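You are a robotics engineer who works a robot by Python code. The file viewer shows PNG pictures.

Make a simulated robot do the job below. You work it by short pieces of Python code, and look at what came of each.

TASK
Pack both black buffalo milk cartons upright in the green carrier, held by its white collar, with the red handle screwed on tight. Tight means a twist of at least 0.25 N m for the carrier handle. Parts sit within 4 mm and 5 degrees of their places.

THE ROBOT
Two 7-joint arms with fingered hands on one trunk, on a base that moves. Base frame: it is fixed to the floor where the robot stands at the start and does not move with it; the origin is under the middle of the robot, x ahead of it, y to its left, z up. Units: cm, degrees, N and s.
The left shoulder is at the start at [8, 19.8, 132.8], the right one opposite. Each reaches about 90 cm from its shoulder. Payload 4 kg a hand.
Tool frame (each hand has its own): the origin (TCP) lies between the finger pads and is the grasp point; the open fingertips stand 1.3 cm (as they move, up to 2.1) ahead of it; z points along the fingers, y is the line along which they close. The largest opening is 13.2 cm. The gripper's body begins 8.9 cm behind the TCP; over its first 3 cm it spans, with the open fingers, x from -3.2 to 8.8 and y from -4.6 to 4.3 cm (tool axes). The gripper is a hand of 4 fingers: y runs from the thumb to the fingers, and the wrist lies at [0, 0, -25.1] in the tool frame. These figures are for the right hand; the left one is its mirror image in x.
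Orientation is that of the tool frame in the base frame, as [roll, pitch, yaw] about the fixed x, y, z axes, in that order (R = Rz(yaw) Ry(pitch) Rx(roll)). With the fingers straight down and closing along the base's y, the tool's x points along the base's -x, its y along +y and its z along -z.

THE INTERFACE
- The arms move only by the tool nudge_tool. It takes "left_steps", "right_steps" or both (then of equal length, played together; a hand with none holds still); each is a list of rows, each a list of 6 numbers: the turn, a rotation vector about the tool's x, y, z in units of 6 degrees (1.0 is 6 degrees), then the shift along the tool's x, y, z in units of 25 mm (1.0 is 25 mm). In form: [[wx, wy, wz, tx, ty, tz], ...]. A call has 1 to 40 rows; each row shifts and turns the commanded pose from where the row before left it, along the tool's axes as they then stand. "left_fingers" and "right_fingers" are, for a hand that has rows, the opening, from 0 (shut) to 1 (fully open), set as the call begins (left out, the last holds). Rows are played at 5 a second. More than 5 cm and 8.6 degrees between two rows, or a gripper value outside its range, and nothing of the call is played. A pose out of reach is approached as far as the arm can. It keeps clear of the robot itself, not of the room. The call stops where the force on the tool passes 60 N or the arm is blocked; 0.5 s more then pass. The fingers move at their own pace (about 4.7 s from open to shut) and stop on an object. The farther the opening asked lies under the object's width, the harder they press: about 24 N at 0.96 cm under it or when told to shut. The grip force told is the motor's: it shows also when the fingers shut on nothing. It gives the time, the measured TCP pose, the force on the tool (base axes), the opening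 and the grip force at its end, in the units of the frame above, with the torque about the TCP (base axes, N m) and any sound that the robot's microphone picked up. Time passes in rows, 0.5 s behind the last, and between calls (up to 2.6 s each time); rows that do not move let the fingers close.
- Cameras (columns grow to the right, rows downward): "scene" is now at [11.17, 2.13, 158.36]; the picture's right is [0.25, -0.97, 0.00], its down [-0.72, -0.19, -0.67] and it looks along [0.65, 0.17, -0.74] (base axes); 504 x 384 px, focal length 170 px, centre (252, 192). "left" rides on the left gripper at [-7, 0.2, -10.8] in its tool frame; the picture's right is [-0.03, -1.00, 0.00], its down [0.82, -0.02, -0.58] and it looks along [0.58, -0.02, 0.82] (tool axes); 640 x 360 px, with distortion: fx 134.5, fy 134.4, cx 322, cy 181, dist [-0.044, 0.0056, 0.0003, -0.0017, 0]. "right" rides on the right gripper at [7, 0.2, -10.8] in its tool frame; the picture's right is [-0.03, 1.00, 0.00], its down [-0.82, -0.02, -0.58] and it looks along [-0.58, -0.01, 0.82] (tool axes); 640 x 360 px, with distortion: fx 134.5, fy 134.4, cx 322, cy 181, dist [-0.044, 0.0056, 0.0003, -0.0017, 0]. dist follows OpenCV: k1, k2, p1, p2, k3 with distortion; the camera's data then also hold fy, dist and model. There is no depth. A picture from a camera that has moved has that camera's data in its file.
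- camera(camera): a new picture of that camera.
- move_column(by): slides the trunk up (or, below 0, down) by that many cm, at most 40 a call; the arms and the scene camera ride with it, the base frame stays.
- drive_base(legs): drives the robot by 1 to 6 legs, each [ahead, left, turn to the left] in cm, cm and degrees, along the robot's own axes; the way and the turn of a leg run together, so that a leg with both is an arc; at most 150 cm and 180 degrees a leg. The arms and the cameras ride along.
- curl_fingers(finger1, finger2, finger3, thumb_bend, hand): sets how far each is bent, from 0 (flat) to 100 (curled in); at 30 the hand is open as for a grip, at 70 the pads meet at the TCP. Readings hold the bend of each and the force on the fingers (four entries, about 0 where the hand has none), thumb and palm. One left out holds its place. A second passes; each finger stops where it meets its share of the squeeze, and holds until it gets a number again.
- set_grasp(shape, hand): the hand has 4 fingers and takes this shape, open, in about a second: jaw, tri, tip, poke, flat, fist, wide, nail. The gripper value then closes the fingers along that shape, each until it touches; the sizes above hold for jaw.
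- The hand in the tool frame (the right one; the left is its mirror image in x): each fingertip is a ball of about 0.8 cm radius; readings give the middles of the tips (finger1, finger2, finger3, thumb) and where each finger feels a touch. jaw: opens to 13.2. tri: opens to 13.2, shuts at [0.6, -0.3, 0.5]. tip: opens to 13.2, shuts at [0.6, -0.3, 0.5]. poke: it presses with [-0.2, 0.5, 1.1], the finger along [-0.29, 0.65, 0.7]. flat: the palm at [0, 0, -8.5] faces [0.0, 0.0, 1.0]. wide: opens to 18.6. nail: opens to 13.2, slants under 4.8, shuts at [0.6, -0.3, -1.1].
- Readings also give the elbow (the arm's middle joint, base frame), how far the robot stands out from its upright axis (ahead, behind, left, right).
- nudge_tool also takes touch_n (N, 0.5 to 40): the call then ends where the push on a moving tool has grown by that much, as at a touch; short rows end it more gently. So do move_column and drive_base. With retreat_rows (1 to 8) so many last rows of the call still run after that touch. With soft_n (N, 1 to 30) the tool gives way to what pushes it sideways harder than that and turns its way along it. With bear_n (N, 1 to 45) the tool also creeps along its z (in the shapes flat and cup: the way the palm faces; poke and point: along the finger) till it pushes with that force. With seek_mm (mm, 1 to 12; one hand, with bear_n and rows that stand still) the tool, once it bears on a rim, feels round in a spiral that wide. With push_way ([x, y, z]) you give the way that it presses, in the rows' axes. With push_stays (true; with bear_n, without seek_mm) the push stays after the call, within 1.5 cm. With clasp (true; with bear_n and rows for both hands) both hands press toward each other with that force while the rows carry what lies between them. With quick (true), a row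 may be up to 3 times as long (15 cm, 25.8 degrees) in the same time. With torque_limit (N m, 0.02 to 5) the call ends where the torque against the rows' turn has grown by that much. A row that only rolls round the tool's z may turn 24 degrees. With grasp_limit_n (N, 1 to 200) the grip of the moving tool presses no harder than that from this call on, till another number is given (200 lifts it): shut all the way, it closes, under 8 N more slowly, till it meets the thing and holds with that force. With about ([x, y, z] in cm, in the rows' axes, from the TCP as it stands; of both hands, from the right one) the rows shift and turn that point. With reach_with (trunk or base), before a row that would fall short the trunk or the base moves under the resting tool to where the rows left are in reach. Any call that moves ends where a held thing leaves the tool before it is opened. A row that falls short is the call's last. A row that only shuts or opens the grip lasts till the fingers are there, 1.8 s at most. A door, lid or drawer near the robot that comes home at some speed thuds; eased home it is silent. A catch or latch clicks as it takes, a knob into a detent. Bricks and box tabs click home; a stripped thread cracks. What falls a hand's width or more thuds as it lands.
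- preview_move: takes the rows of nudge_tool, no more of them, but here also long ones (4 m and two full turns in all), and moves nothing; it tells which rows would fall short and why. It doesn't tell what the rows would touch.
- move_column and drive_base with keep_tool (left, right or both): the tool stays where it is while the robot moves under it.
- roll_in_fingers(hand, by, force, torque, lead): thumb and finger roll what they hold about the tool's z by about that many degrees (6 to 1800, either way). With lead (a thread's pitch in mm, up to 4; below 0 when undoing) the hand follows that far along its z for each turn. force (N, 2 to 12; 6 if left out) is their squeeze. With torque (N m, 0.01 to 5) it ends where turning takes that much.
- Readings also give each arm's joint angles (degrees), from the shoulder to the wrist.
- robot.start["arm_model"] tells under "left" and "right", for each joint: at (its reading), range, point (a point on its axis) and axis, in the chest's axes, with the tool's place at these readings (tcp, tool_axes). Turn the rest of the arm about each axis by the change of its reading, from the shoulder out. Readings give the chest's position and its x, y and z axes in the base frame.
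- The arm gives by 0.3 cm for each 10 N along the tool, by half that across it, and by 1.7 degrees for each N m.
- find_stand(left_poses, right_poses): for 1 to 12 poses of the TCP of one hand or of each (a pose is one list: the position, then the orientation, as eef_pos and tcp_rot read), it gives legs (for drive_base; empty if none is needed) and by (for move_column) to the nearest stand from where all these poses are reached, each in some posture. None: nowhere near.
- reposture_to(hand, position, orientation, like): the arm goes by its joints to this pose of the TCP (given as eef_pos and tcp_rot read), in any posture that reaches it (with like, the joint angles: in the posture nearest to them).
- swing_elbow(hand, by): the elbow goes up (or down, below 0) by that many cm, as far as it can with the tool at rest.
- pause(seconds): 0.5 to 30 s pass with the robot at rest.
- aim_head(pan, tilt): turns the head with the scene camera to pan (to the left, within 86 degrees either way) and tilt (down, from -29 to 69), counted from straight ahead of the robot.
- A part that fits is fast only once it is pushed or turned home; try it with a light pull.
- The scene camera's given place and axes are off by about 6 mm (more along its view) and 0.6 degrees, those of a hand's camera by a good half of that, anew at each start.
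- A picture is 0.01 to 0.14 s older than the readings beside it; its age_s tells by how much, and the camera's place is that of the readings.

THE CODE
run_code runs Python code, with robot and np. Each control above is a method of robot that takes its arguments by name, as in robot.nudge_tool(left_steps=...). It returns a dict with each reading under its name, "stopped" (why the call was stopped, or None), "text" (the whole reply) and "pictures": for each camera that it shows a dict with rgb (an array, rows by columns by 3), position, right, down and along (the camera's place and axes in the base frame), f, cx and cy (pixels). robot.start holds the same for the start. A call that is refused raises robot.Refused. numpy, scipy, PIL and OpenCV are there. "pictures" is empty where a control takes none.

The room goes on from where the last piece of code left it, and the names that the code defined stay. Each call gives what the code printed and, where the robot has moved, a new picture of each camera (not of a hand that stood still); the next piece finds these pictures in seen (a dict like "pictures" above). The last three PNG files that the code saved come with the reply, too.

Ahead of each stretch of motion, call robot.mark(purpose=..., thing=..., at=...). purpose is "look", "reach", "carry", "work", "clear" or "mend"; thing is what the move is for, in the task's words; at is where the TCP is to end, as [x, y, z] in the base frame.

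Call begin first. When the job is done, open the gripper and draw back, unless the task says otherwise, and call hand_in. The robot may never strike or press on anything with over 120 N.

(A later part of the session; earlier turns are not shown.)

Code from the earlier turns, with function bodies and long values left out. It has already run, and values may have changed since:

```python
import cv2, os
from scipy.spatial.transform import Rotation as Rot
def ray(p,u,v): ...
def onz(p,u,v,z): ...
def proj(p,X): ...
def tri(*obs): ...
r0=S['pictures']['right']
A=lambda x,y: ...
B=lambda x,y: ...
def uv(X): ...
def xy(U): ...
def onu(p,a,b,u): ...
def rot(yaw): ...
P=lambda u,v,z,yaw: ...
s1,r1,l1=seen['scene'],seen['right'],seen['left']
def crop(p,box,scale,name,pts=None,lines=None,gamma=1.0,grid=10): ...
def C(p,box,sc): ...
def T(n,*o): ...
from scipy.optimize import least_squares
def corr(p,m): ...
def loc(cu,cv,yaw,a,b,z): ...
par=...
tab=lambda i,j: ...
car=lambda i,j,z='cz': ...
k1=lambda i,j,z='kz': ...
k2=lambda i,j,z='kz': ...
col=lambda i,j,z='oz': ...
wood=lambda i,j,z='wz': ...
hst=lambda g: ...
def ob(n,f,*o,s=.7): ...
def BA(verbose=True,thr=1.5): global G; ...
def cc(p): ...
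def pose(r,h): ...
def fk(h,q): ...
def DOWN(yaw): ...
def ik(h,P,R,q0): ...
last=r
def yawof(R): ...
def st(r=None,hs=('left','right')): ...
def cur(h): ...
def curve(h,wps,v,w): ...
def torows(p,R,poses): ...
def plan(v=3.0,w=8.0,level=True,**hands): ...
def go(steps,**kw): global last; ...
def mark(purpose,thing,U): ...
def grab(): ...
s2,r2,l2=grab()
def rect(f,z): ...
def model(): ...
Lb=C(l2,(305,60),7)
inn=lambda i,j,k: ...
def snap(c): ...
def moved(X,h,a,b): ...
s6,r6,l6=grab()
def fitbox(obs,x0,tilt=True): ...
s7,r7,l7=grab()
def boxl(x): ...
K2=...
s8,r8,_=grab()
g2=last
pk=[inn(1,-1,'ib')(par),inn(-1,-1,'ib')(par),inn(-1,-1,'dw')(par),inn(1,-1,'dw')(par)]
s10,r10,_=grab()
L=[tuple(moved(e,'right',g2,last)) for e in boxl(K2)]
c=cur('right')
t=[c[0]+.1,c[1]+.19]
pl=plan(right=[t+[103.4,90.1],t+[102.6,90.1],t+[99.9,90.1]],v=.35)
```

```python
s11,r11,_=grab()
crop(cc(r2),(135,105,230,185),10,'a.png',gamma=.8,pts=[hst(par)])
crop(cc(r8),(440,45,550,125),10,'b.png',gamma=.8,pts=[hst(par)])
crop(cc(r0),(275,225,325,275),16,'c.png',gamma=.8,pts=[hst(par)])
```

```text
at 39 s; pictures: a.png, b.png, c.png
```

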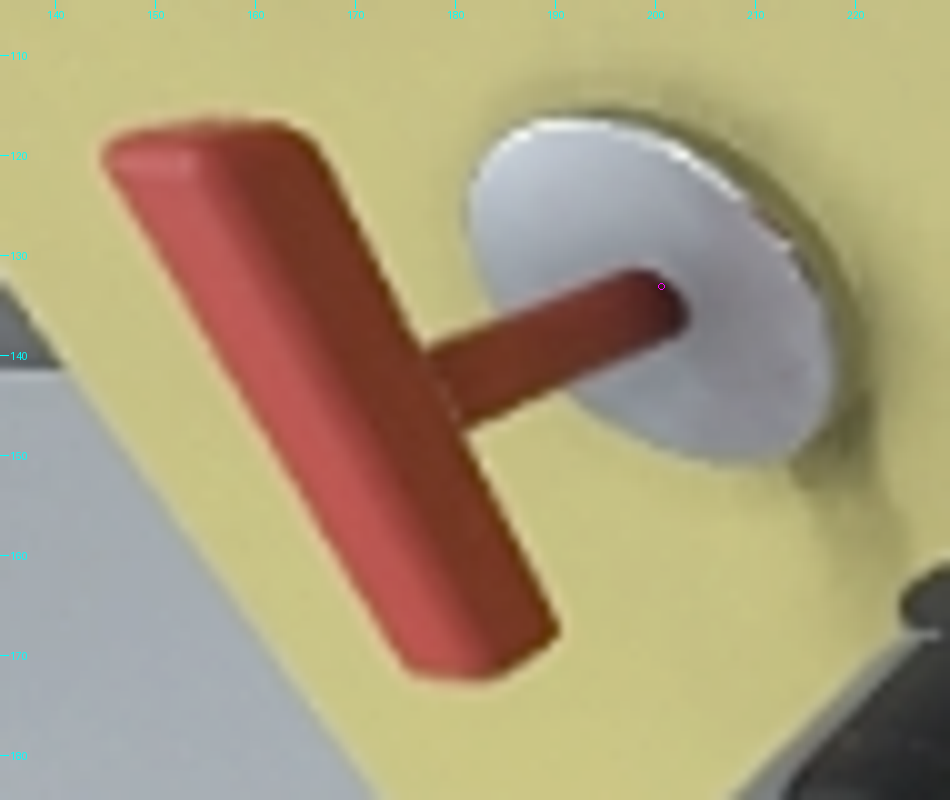

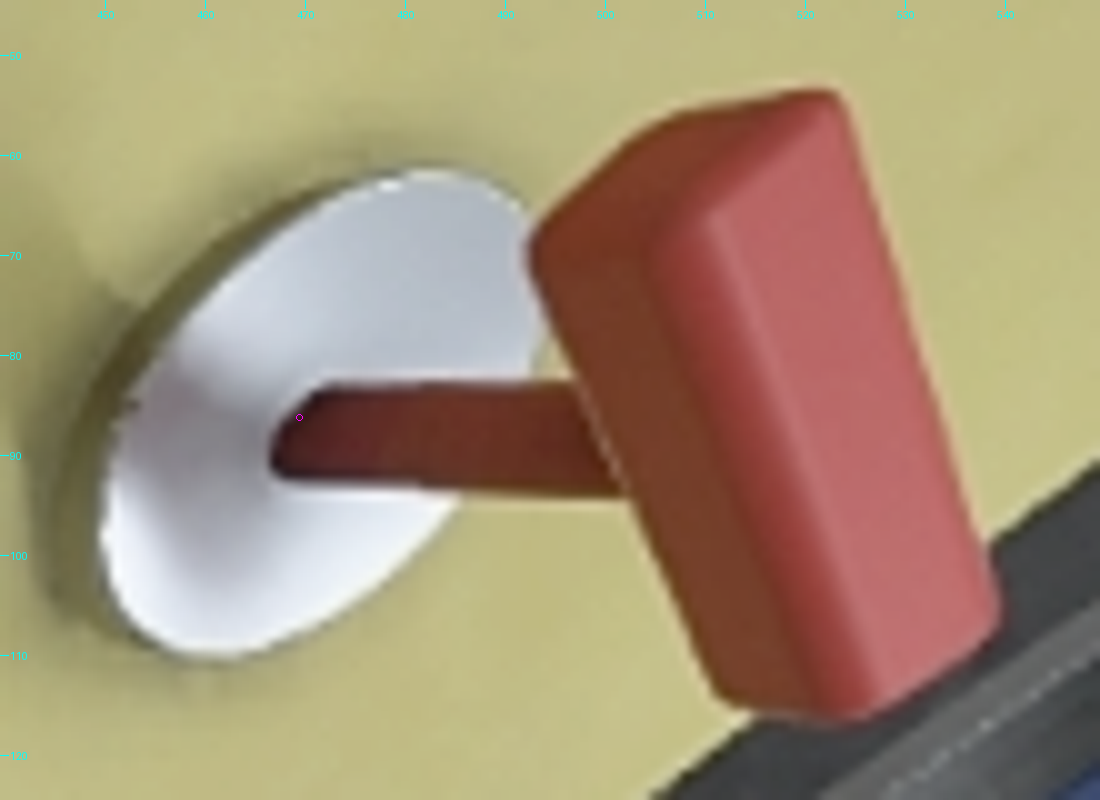

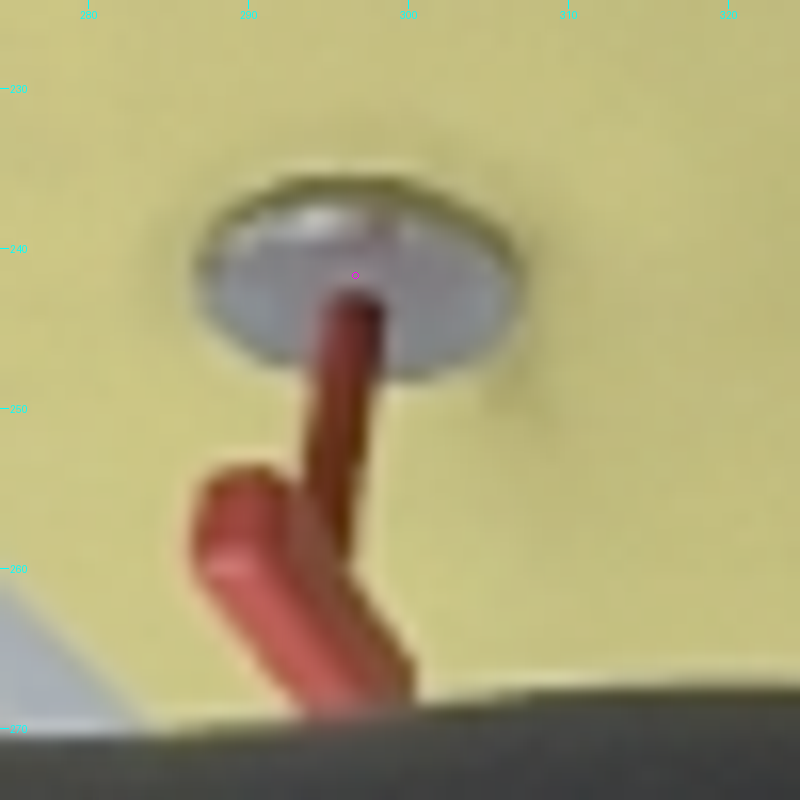

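```python
def redcont(p,box,step=6,excl=None):
    a=p['rgb'][box[1]:box[3],box[0]:box[2]].astype(np.float32)
    a=cv2.resize(a,None,fx=4,fy=4,interpolation=cv2.INTER_CUBIC)
    m=((a[...,0]-a[...,1])>36).astype(np.uint8)
    cs,_=cv2.findContours(m,cv2.RETR_EXTERNAL,cv2.CHAIN_APPROX_NONE)
    c=max(cs,key=len)[::step,0].astype(float)
    c=(c+.5)/4-.5+box[:2]
    if excl: c=c[[not excl(*q) for q in c]]
    return c
def rays(p,c):
    q=cc(p);return uv(q['position']),np.array([uv(ray(q,*x)[1]) for x in c])
def hsdf(P,x):
    u,v,yaw,zc,a,b,h,rr,rs,z0=x[:10]
    Q=P-[u,v,zc]
    if len(x)>10: Q=Q@Rot.from_rotvec(np.radians([x[10],x[11],0])).as_matrix()
    Q=Q@Rot.from_euler('z',yaw,degrees=True).as_matrix()
    d=np.abs(Q)-(np.array([a,b,h])-rr)
    s1=np.linalg.norm(np.maximum(d,0),axis=-1)+np.minimum(d.max(-1),0)-rr
    e=np.stack([np.linalg.norm(Q[...,:2],axis=-1)-rs,np.abs(Q[...,2]+z0/2)-z0/2],-1)
    s2=np.linalg.norm(np.maximum(e,0),axis=-1)+np.minimum(e.max(-1),0)
    return np.minimum(s1,s2)
def hres(x,RS):
    out=[]
    for o,D in RS:
        t=np.linalg.norm(o-[x[0],x[1],x[3]-2])+np.linspace(-9,9,241)
        out.append(hsdf(o+D[:,None]*t[None,:,None],x).min(1))
    return np.concatenate(out)
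RS=[rays(p,redcont(p,b)) for p,b in [(r1,(155,80,230,150)),(r2,(135,105,230,185)),(r7,(390,25,480,100)),(r8,(440,45,550,125)),(r6,(420,15,535,100))]]
so=least_squares(hres,[70.3,-31,0,90.5,4.5,.9,.9,.3,.65,6.5],args=(RS,),loss='soft_l1',f_scale=.1,diff_step=1e-4,x_scale=[1,1,10,1,1,1,1,1,1,1])
HX=so.x;print(HX,np.sqrt(np.mean(so.fun**2)))
```

```text
[ 70.45 -30.52  -3.27  90.91   4.38   0.73   0.85  -0.54   0.53   5.75] 0.06528692894914576
at 39 s; pictures: none, as the robot has not moved
```

```python
lo=[0,-99,-99,0,0,0,0,.25,0,0];hi=[200,99,99,200,9,9,9,.5,2,12]
so=least_squares(hres,[70.3,-31,-3,90.5,4.5,.9,.9,.35,.65,6.5],args=(RS,),bounds=(lo,hi),diff_step=1e-3,x_scale=[1,1,10,1,1,1,1,1,1,1])
HX=so.x;print(HX,np.sqrt(np.mean(so.fun**2)))
c=cur('right')
mark('clear','black buffalo milk carton',[c[0],c[1],107])
go(dict(right_steps=[[0]*6]),right_fingers=.78)
assert last['right_grip_width']>9.5
O=[par['ou'],par['ov']]
pl=plan(right=[[c[0],c[1],106,90],[82.5,-3,108.5,98],[74,-24,105,155],[HX[0],HX[1],99,180+HX[2]]],left=[[80.2,25,98,0],O+[90.5,0]],v=2.8,w=7)
print(len(pl['right_steps']),robot.preview_move(**pl)['text'])
mark('reach','white collar',O+[86.7])
go(pl,left_fingers=.88)
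```

```text
[ 70.48 -30.51  -3.54  90.92   4.47   0.84   1.02   0.5    0.53   5.76] 0.07636135112994927
stopped: None t 40.1 []
right [ 83.89   2.66 100.36] yaw 90.1 tilt [-0.1  0.1] F [ 0.1  -0.02  0.2 ] M [0.01 0.01 0.01] w 10.24 g 0.1 ff [0.0, 0.1, 0.0, 0.0, 0.0, 0.1] q [-27.9, -0.9, 60.4, 47.4, 129.4, 135.6, -22.6]
18 right hand would fall short: row 13, 14, 15, 16, 17, 18 (row 13: the arm would meet the robot's body; short by 0.5 cm and 1.0 degrees; another posture of the arm reaches the last pose; with reach_with the robot looks for a place from which the rows are in reach)
left fingertips at the last pose, as now bent (base frame): [[72.6, 47.9, 90.1], [69.1, 47.1, 90.1], [72.3, 33.9, 90.1], [75.8, 34.7, 90.2]]
right fingertips at the last pose, as now bent (base frame): [[78.6, -18.8, 98.2], [75.0, -19.5, 98.2], [72.9, -7.8, 98.3], [76.6, -7.1, 98.3]]
stopped: None t 43.8 []
right [ 74.69 -23.08 105.17] yaw 151.2 tilt [0.41 0.12] F [ 0.22 -0.36  0.5 ] M [0.   0.   0.01] w 10.25 g 0.0 ff [0.1, 0.1, 0.0, 0.0, 0.0, 0.0] q [6.8, -49.0, 96.3, 64.9, 121.8, 145.8, -126.0]
left [79.99 23.43 93.79] yaw -0.1 tilt [-0.1 -0.1] F [ 0.22 -0.77 -0.9 ] M [-0.02  0.01  0.02] w 11.59 g 0.0 ff [0.0, 0.0, 0.0, 0.0, 0.1, 0.1] q [4.9, -26.7, 71.3, 54.6, 137.2, 123.3, -138.2]
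at 44 s; pictures: scene, right, left
```

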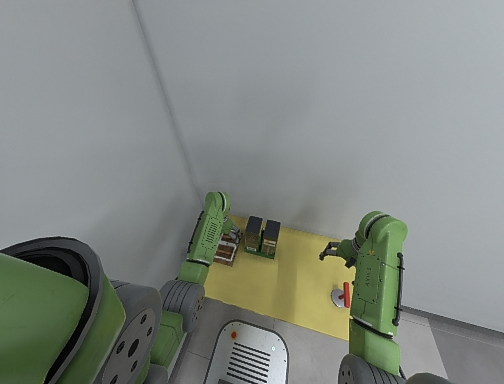

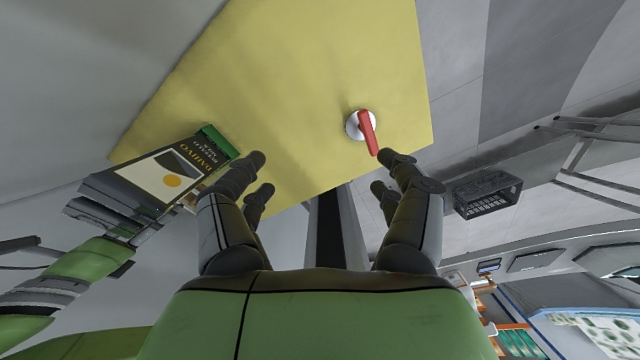

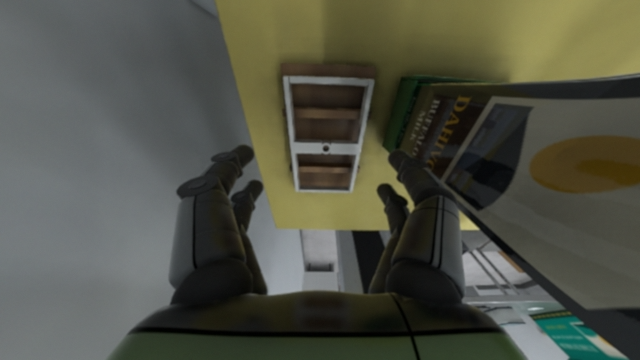

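```python
s12,r12,l12=grab()
print([l for l in last['text'].split('\n') if not l.startswith(('left_','right_'))])
crop(cc(l12),(265,55,405,205),7,'a.png',gamma=.7,lines=model())
crop(cc(l12),(265,55,405,205),7,'b.png',gamma=.7)
crop(cc(s12),(205,200,305,280),10,'c.png',gamma=.6)
```

```text
['time_s: 43.8', "right hand out of reach, approached as far as the arm can: row 13 (row 13: the arm would meet the robot's body; short by 0.7 cm and 2.0 degrees)", "left joints allow a turn about the tool's z of: [40.0, -330.0]", "right joints allow a turn about the tool's z of: [310.0, -10.0]", 'trunk travel left (down, up): [-83.3, 0.7]', 'robot x, y, heading: [33.83, 8.21, 14.1]', 'stands out: [55.0, 27.5, 30.8, 31.3]', 'chest position: [33.84, 8.43, 142.04]', 'chest axes: [[0.9705, 0.2411, -0.0013], [-0.2411, 0.9705, 0.0001], [0.0013, 0.0003, 1.0]]', 'head pan, tilt: [14.6, 47.8]']
at 44 s; pictures: a.png, b.png, c.png
```

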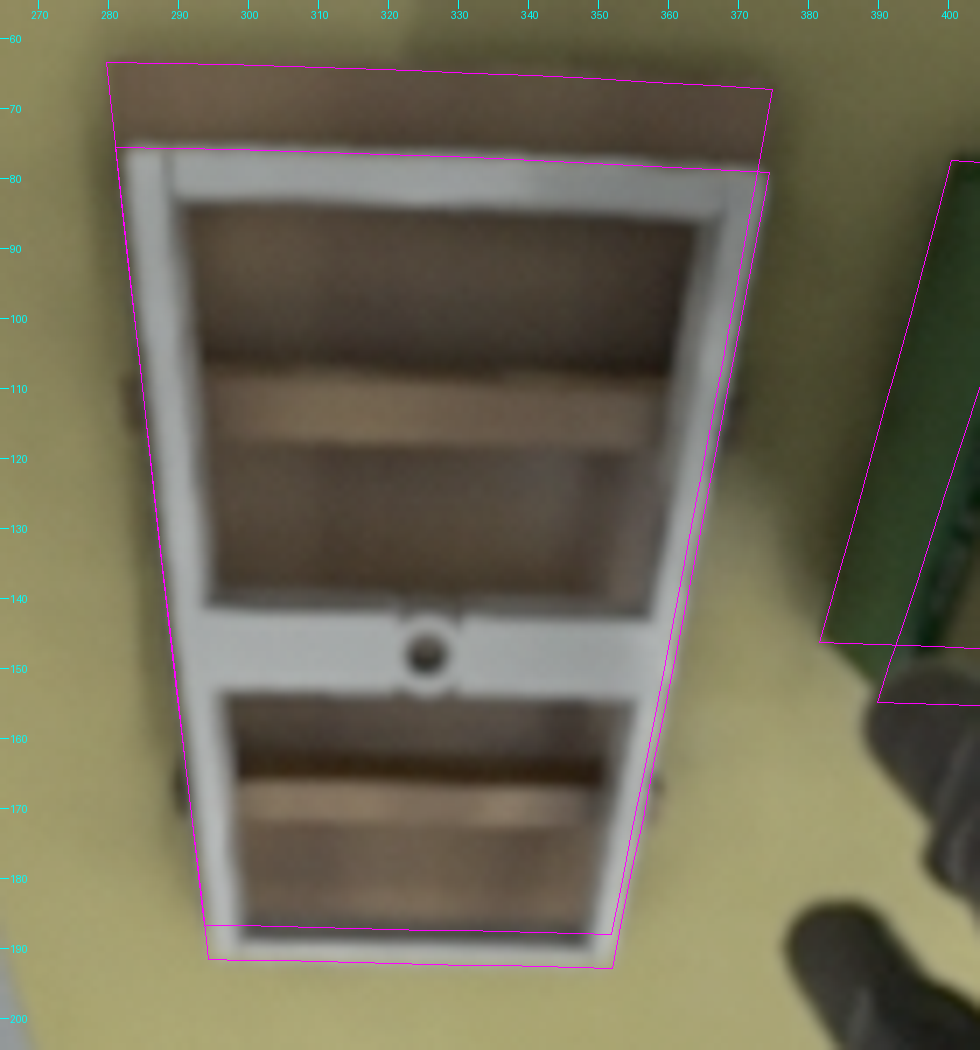

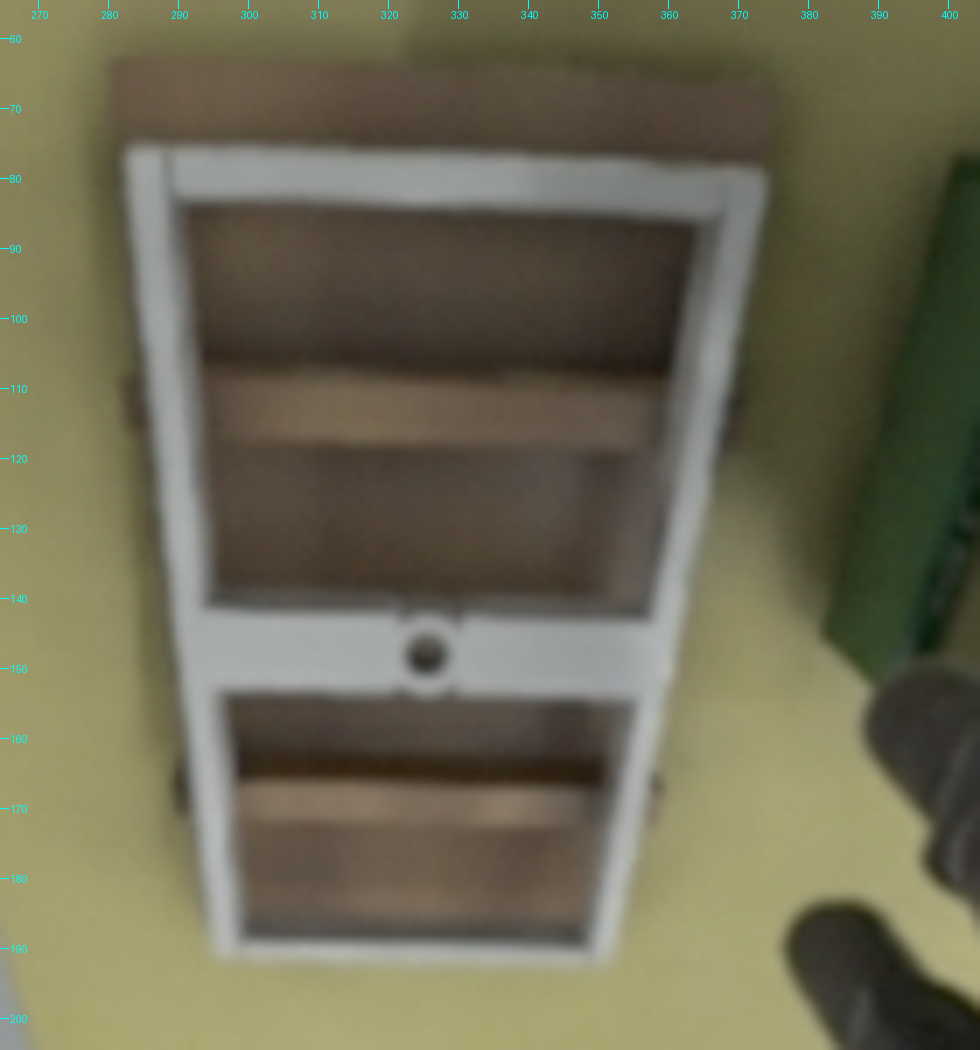

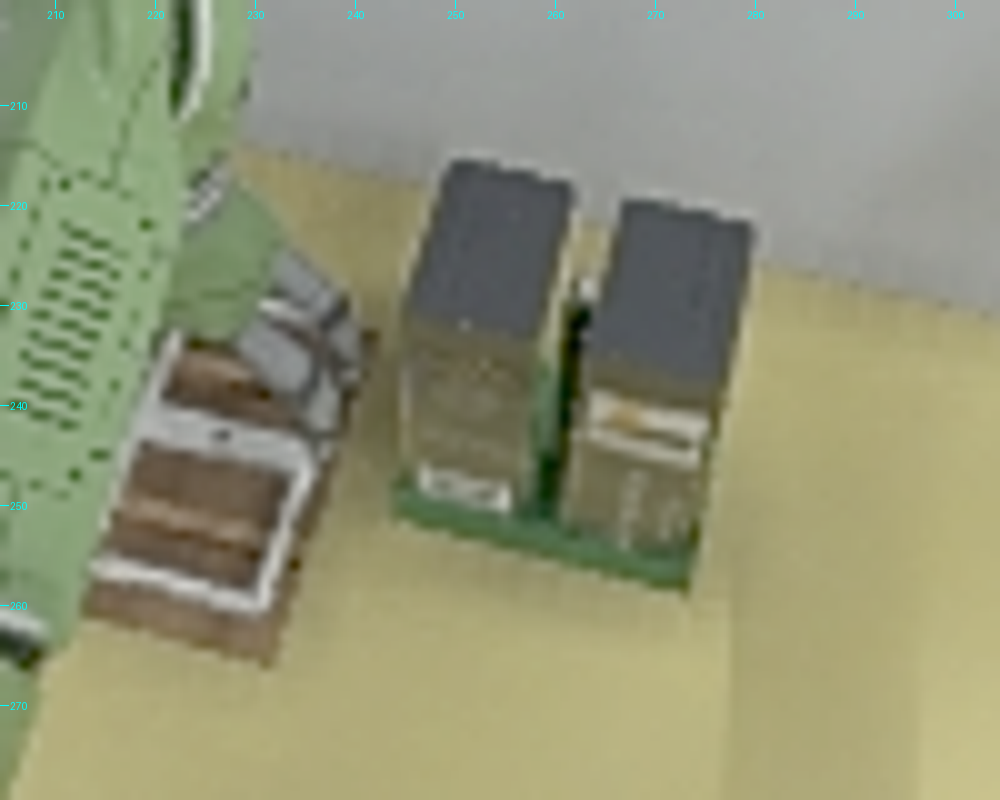

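```python
L12=C(l12,(265,55),7)
ob('hole',col(0,0),L12(427,655),s=.4)
ob('oFL',col(1,1),L12(122,145));ob('oFR',col(1,-1),L12(769,171));ob('oNL',col(-1,1),L12(213,959));ob('oNR',col(-1,-1),L12(613,968))
ob('wFL',wood(1,1),L12(110,58));ob('wFR',wood(1,-1),L12(775,88))
BA()
O=[par['ou'],par['ov']]
print(uv(onz(cc(l12),*L12(427,655)[1:],par['oz'])))
for q in [(175,200),(722,220),(203,608),(652,622),(215,690),(640,702),(240,941),(592,948)]: print(uv(onz(cc(l12),*L12(*q)[1:],par['oz']))[:2]-O)
def chk(pl):
    t=robot.preview_move(**pl)['text']
    assert t.startswith('every row is in reach'),t
    return pl
zg=par['oz']-.47+.55
mark('reach','white collar',O+[zg])
go(chk(plan(left=[O+[90,par['oy']],O+[zg,par['oy']]],v=.6)),touch_n=4)
```

```text
Z=83.45±0.11, tu=77.96±0.19, tv=-5.67±0.13, ty=0.08±0.13, ta=20.71±0.19, tb=39.54±0.14, cu=83.87±0.04, cv=6.34±0.04, cy=0.14±0.21, ca=4.45±0.03, cb=7.43±0.04, cz=86.63±0.10, sz=103.23±0.08, gz=100.66±0.09, k1u=69.42±0.04, k1v=-6.65±0.05, k1y=3.32±0.30, ka=2.88±0.02, kb=3.80±0.03, kz=103.49±0.08, k2u=82.42±0.09, k2v=-12.04±0.09, k2y=-61.56±0.78, ou=80.11±0.05, ov=22.77±0.05, oy=-0.10±0.19, oa=7.69±0.04, ob=4.76±0.04, oz=86.68±0.11, wa=9.00±0.04, wb=5.50±0.05, wz=83.75±0.15, hu=70.33±0.18, hv=-30.90±0.27, hz0=83.73±0.31, dw=0.83±0.04, ia=4.07±0.03, ib=7.06±0.05
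{'s': array([ 0.37,  0.07,  1.39, -0.24,  0.77, -0.13]), 'r': array([-0.14, -0.21, -0.11, -0.19,  0.2 , -0.04]), 'l': array([ 0.1 , -0.18,  0.63, -0.28, -0.03, -0.26])}
rms 0.6476945609958273 [('tNL', 'l', array([1.4, 0.7])), ('tNL', 'r', array([ 1.1, -1.1])), ('tNL', 'l', array([-1.6, -3.4])), ('cNL', 'l', array([ 3.1, -0.6])), ('stud', 'r', array([1.2, 1.6])), ('k2a', 'r', array([-1.6,  0.1])), ('tip', 'r', array([-1.5, -0.6])), ('tip', 'r', array([-1.6, -0.3]))]
[80.1  22.76 86.68]
[7.05 4.01]
[ 7.05 -4.18]
[0.79 4.16]
[ 0.77 -4.19]
[-0.83  4.08]
[-0.85 -4.23]
[-7.11  4.05]
[-7.1  -4.18]
stopped: None t 47.2 []
left [80.3  22.69 86.69] yaw -0.1 tilt [ 0.2 -0.1] F [-0.56 -0.17 -0.9 ] M [-0.02 -0.01  0.04] w 11.59 g 0.0 ff [0.0, 0.1, 0.0, 0.0, 0.1, 0.0] q [3.7, -21.2, 59.0, 52.7, 144.5, 109.9, -129.6]
at 47 s; pictures: scene, left
```

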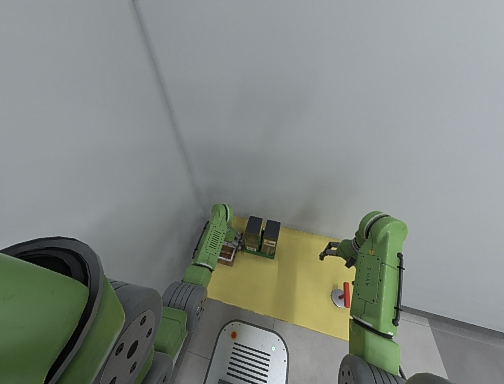

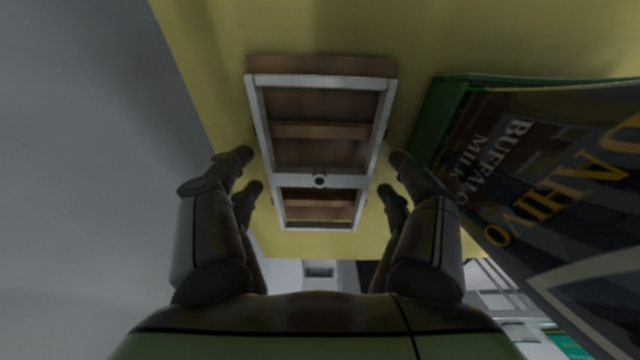

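```python
s13,_,l13=grab()
crop(cc(l13),(225,45,425,245),5,'a.png',gamma=.7,lines=model())
crop(cc(l13),(225,45,425,245),5,'b.png',gamma=.7)
```

```text
at 47 s; pictures: a.png, b.png
```

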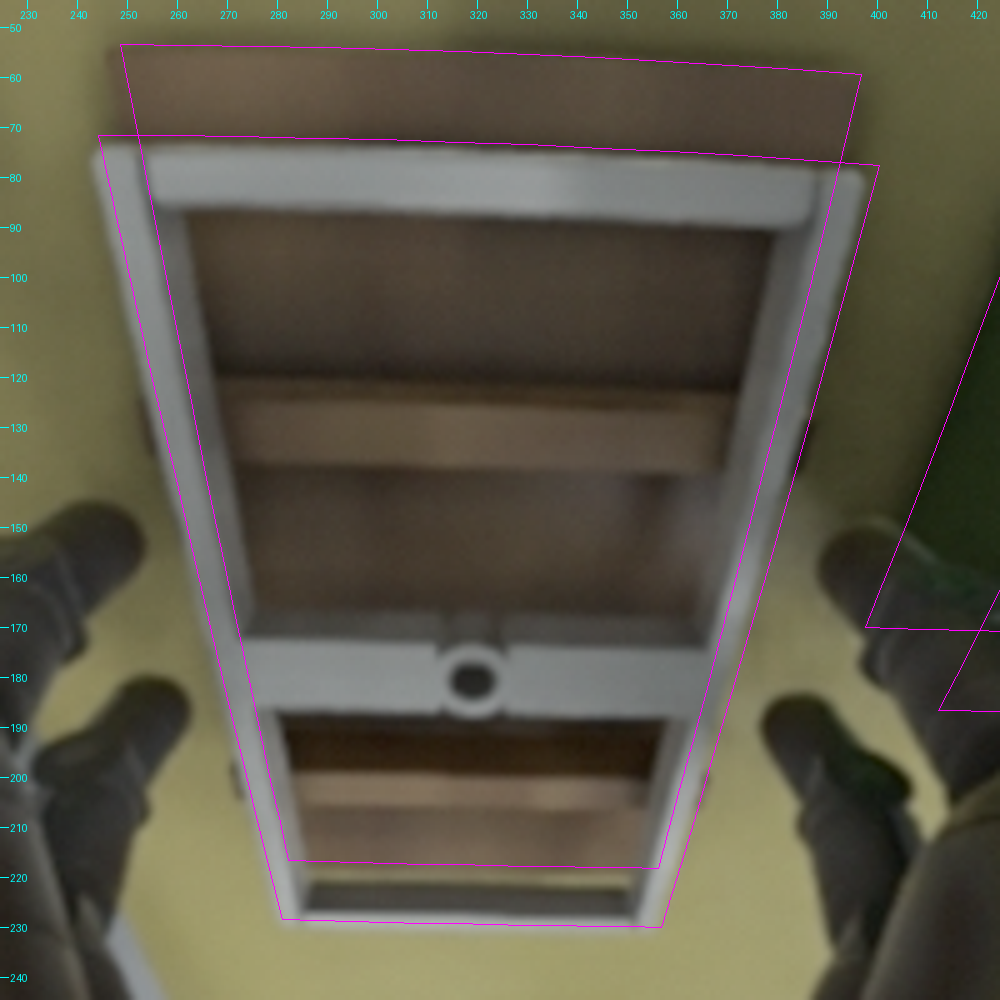

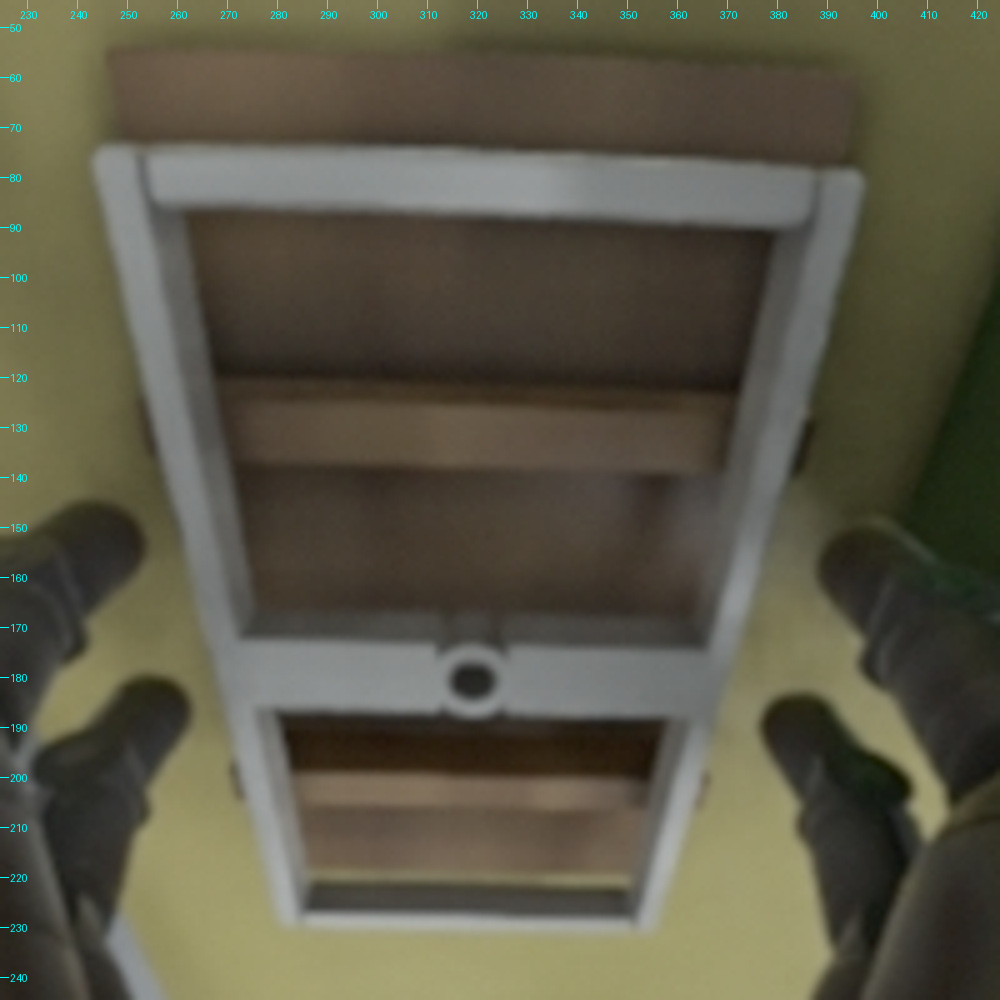

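```python
go(dict(left_steps=[[0]*6]),left_fingers=.6,grasp_limit_n=12)
g3=last
print(last['left_touch'])
assert 9<last['left_grip_width']<9.8 and min(np.array(last['left_finger forces'])[[0,1,2,4]])>3
l14=snap('left')
mark('carry','white collar',[par['cu'],par['cv'],101.9])
go(chk(plan(left=[[80.3,22.8,90,0],[80.3,23,100,6],[80.8,21.5,106.5,28],[83,12.5,107.5,75],[par['cu'],par['cv'],105.9,90]],v=2.8,w=7)))
```

```text
stopped: None t 48.8 []
left [80.29 22.7  86.71] yaw -0.1 tilt [ 0.3 -0.1] F [ 0.58  0.27 -0.2 ] M [-0.06 -0.04  0.01] w 8.94 g 12.8 ff [9.3, 9.5, 11.3, 0.0, 7.2, 0.1] q [3.7, -21.2, 59.0, 52.8, 144.6, 109.8, -129.6]
[[-1.78, 4.46, 0.63], [1.78, 4.49, 0.58], [1.85, -4.85, 0.54], [-1.82, -4.9, 0.32]]
Traceback (most recent call last):
  File "code34", line 5, in <module>
    assert 9<last['left_grip_width']<9.8 and min(np.array(last['left_finger forces'])[[0,1,2,4]])>3
           ^^^^^^^^^^^^^^^^^^^^^^^^^^^^^^^^^^^^^^^^^^^^^^^^^^^^^^^^^^^^^^^^^^^^^^^^^^^^^^^^^^^^^^^^
AssertionError
at 49 s; pictures: scene, left
```

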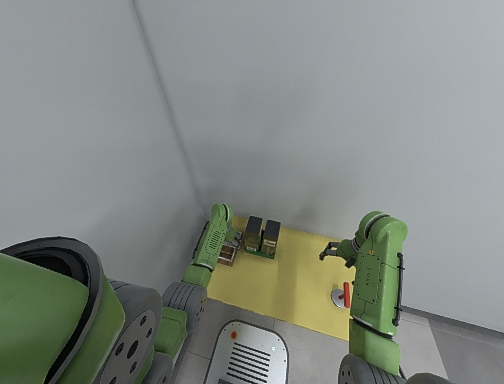

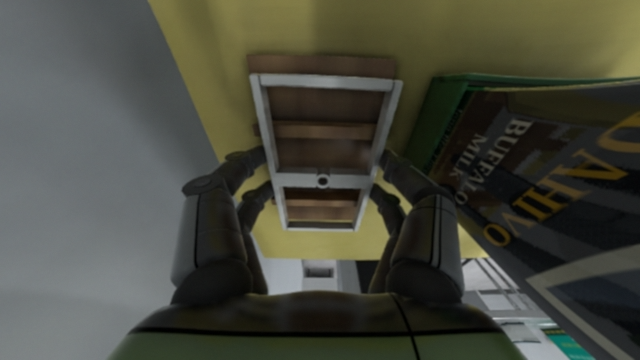

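```python
s14,_,l14=grab()
mark('carry','white collar',[par['cu'],par['cv'],101.9])
go(chk(plan(left=[[80.3,22.8,90,0],[80.3,23,100,6],[80.8,21.5,106.5,28],[83,12.5,107.5,75],[par['cu']-.15,par['cv']+.2,105.9,90]],v=2.8,w=7)))
```

```text
stopped: None t 53.5 []
left [ 83.66   6.2  105.78] yaw 89.9 tilt [-0.3  0.1] F [-0.66  0.26 -0.3 ] M [ 0.01 -0.02 -0.02] w 8.95 g 12.2 ff [9.2, 9.5, 11.6, 0.1, 7.2, 0.0] q [-18.9, -10.3, 75.7, 47.4, 119.1, 149.0, -42.6]
at 53 s; pictures: scene, left
```

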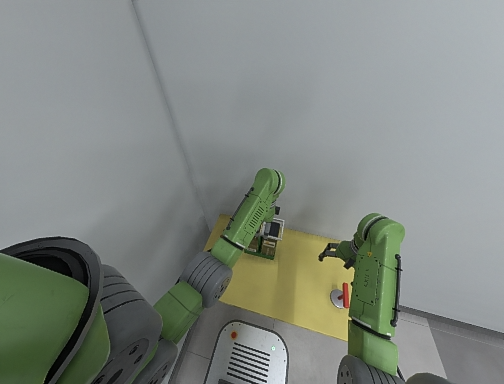

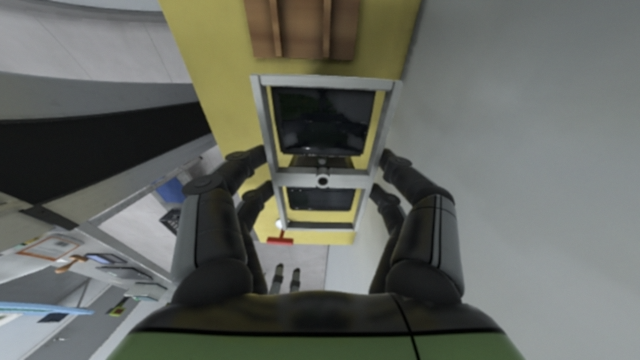

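```python
s15,_,l15=grab()
crop(cc(l15),(225,50,425,245),6,'a.png',gamma=.6)
crop(cc(s15),(225,195,305,275),10,'b.png',gamma=.6)
```

```text
at 53 s; pictures: a.png, b.png
```

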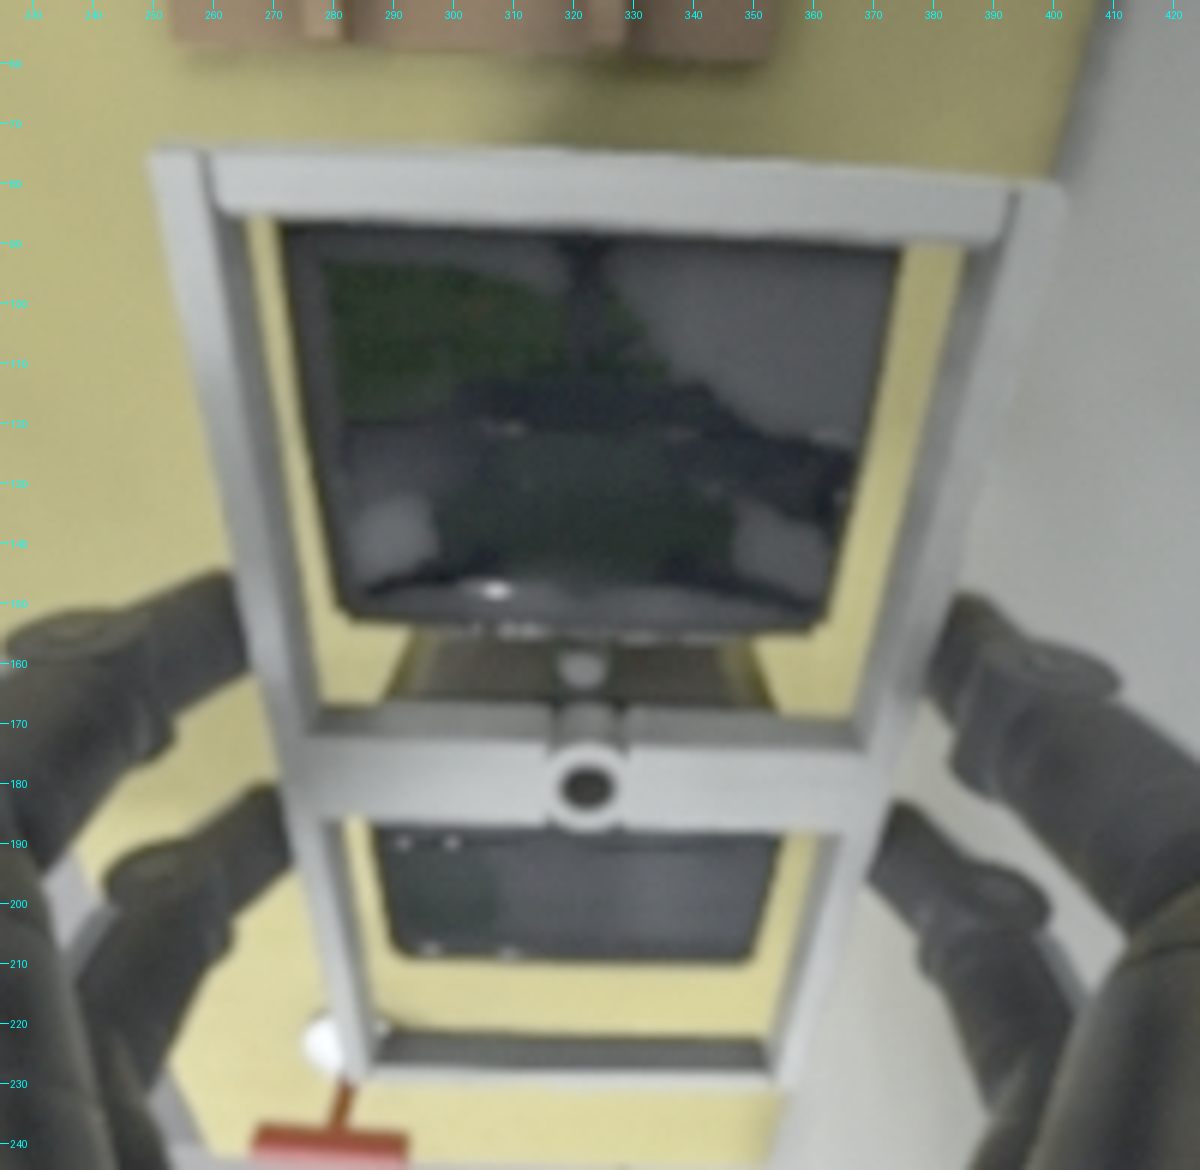

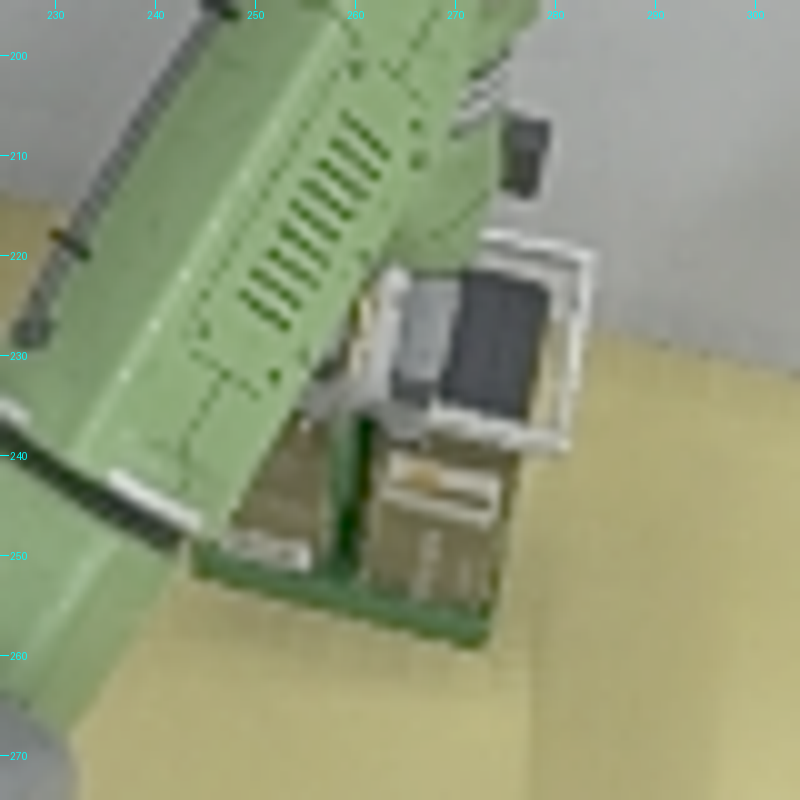

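```python
L15=C(l15,(225,50),6);q15=cc(l15)
zt=cur('left')[2]-.03
f=lambda a,b,z:uv(onz(q15,*L15(a,b)[1:],z))
print('hole',f(586,788,zt),'stud',f(582,664,par['sz']))
print('collar inner',[f(*q,zt)[:2] for q in [(212,213),(1003,244),(302,737),(868,752),(318,815),(848,833),(367,1064),(776,1072)]])
print('carton1',[f(*q,103.8)[:2] for q in [(274,225),(903,252),(336,620),(826,637)]])
print('carton2',[f(*q,103.8)[:2] for q in [(367,828),(784,840),(394,962),(752,968)]])
```

```text
hole [ 83.91   5.64 105.75] stud [ 83.79   6.51 103.23]
collar inner [array([79.76, 12.96]), array([88.18, 12.95]), array([79.62,  6.44]), array([88.15,  6.46]), array([79.62,  4.96]), array([88.19,  4.89]), array([79.55, -1.58]), array([88.09, -1.51])]
carton1 [array([79.76, 12.85]), array([87.75, 12.8 ]), array([79.78,  7.47]), array([87.78,  7.43])]
carton2 [array([79.73,  3.17]), array([87.81,  3.15]), array([79.84, -0.6 ]), array([87.74, -0.49])]
at 53 s; pictures: none, as the robot has not moved
```

```python
for p,rr in ((l14,g3),(l15,last)):
    p_,R_=pose(rr,'left');print(R_.inv().apply(p['position']-p_),R_.inv().apply(p['along']),R_.inv().apply(cc(p)['position']-p_),p['age_s'])
L13=C(l13,(225,45),5)
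f13=lambda a,b,z:uv(onz(cc(l13),*L13(a,b)[1:],z))
print('l13 hole',f13(473,680,86.68),[f13(*q,86.68)[:2] for q in [(92,146),(866,171),(277,926),(657,933),(148,205),(812,228),(237,639),(712,650)]])
print(uv(tri((cc(l13),)+L13(473,680)[1:],(cc(l12),)+L12(427,655)[1:],(cc(l2),)+Lb(312,507)[1:])[0]))
for z in (105.75,106,106.2): print(z,f(586,788,z),[f(*q,z)[:2] for q in [(212,213),(1003,244),(302,737),(868,752),(367,1064),(776,1072)]])
for z in (103.8,104.1,104.4): print(z,f(582,664,z-.57),[f(*q,z)[:2] for q in [(274,225),(903,252),(336,620),(826,637),(394,962),(752,968)]])
```

```text
[ -7.     0.21 -10.75] [ 0.58 -0.01  0.82] [ -6.79   0.1  -10.14] 0.032
[ -6.95   0.05 -10.81] [ 0.58 -0.01  0.82] [ -6.73  -0.06 -10.19] 0.034
l13 hole [79.9  22.89 86.68] [array([87.71, 27.63]), array([87.73, 18.14]), array([72.15, 27.73]), array([72.15, 18.09]), array([87.1 , 27.08]), array([87.1 , 18.65]), array([80.67, 27.11]), array([80.68, 18.6 ])]
[80.24 22.85 87.12]
105.75 [ 83.91   5.64 105.75] [array([79.76, 12.96]), array([88.18, 12.95]), array([79.62,  6.44]), array([88.15,  6.46]), array([79.55, -1.58]), array([88.09, -1.51])]
106 [ 83.91   5.82 106.  ] [array([79.86, 12.96]), array([88.07, 12.95]), array([79.73,  6.6 ]), array([88.05,  6.62]), array([79.65, -1.22]), array([87.99, -1.16])]
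106.2 [ 83.9    5.96 106.2 ] [array([79.94, 12.96]), array([87.99, 12.95]), array([79.81,  6.72]), array([87.96,  6.74]), array([79.74, -0.94]), array([87.9 , -0.88])]
103.8 [ 83.79   6.51 103.23] [array([79.76, 12.85]), array([87.75, 12.8 ]), array([79.78,  7.47]), array([87.78,  7.43]), array([79.84, -0.6 ]), array([87.74, -0.49])]
104.1 [ 83.79   6.66 103.53] [array([79.86, 12.85]), array([87.65, 12.8 ]), array([79.88,  7.61]), array([87.68,  7.57]), array([79.93, -0.26]), array([87.64, -0.16])]
104.4 [ 83.79   6.81 103.83] [array([79.96, 12.86]), array([87.56, 12.81]), array([79.98,  7.74]), array([87.58,  7.7 ]), array([80.03,  0.07]), array([87.54,  0.17])]
at 53 s; pictures: none, as the robot has not moved
```

```python
r15=snap('right')
def collines(u,v,z,yaw=90):
    out=[]
    for a,b,zz in ((7.69,4.72,z),(7.69,4.72,z-1.2),(7.08,4.12,z)):
        c=[loc(u,v,yaw,i*a,j*b,zz) for i,j in ((-1,-1),(-1,1),(1,1),(1,-1))];out+=[(c[i],c[(i+1)%4]) for i in range(4)]
    return out
def top(u,v,z=103.8):
    c=[loc(u,v,90,i*2.87,j*3.8,z) for i,j in ((-1,-1),(-1,1),(1,1),(1,-1))];return [(c[i],c[(i+1)%4]) for i in range(4)]
LL=collines(83.9,5.8,105.9)+top(83.85,10.27)+top(83.8,2.5)
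crop(cc(r15),(0,130,160,270),7,'a.png',gamma=.7,lines=LL)
crop(cc(r15),(0,130,160,270),7,'b.png',gamma=.7)
crop(cc(s15),(250,210,295,250),22,'c.png',gamma=.7,lines=LL)
print(uv(r15['position']))
```

```text
[ 80.6  -26.51 115.97]
at 53 s; pictures: a.png, b.png, c.png
```

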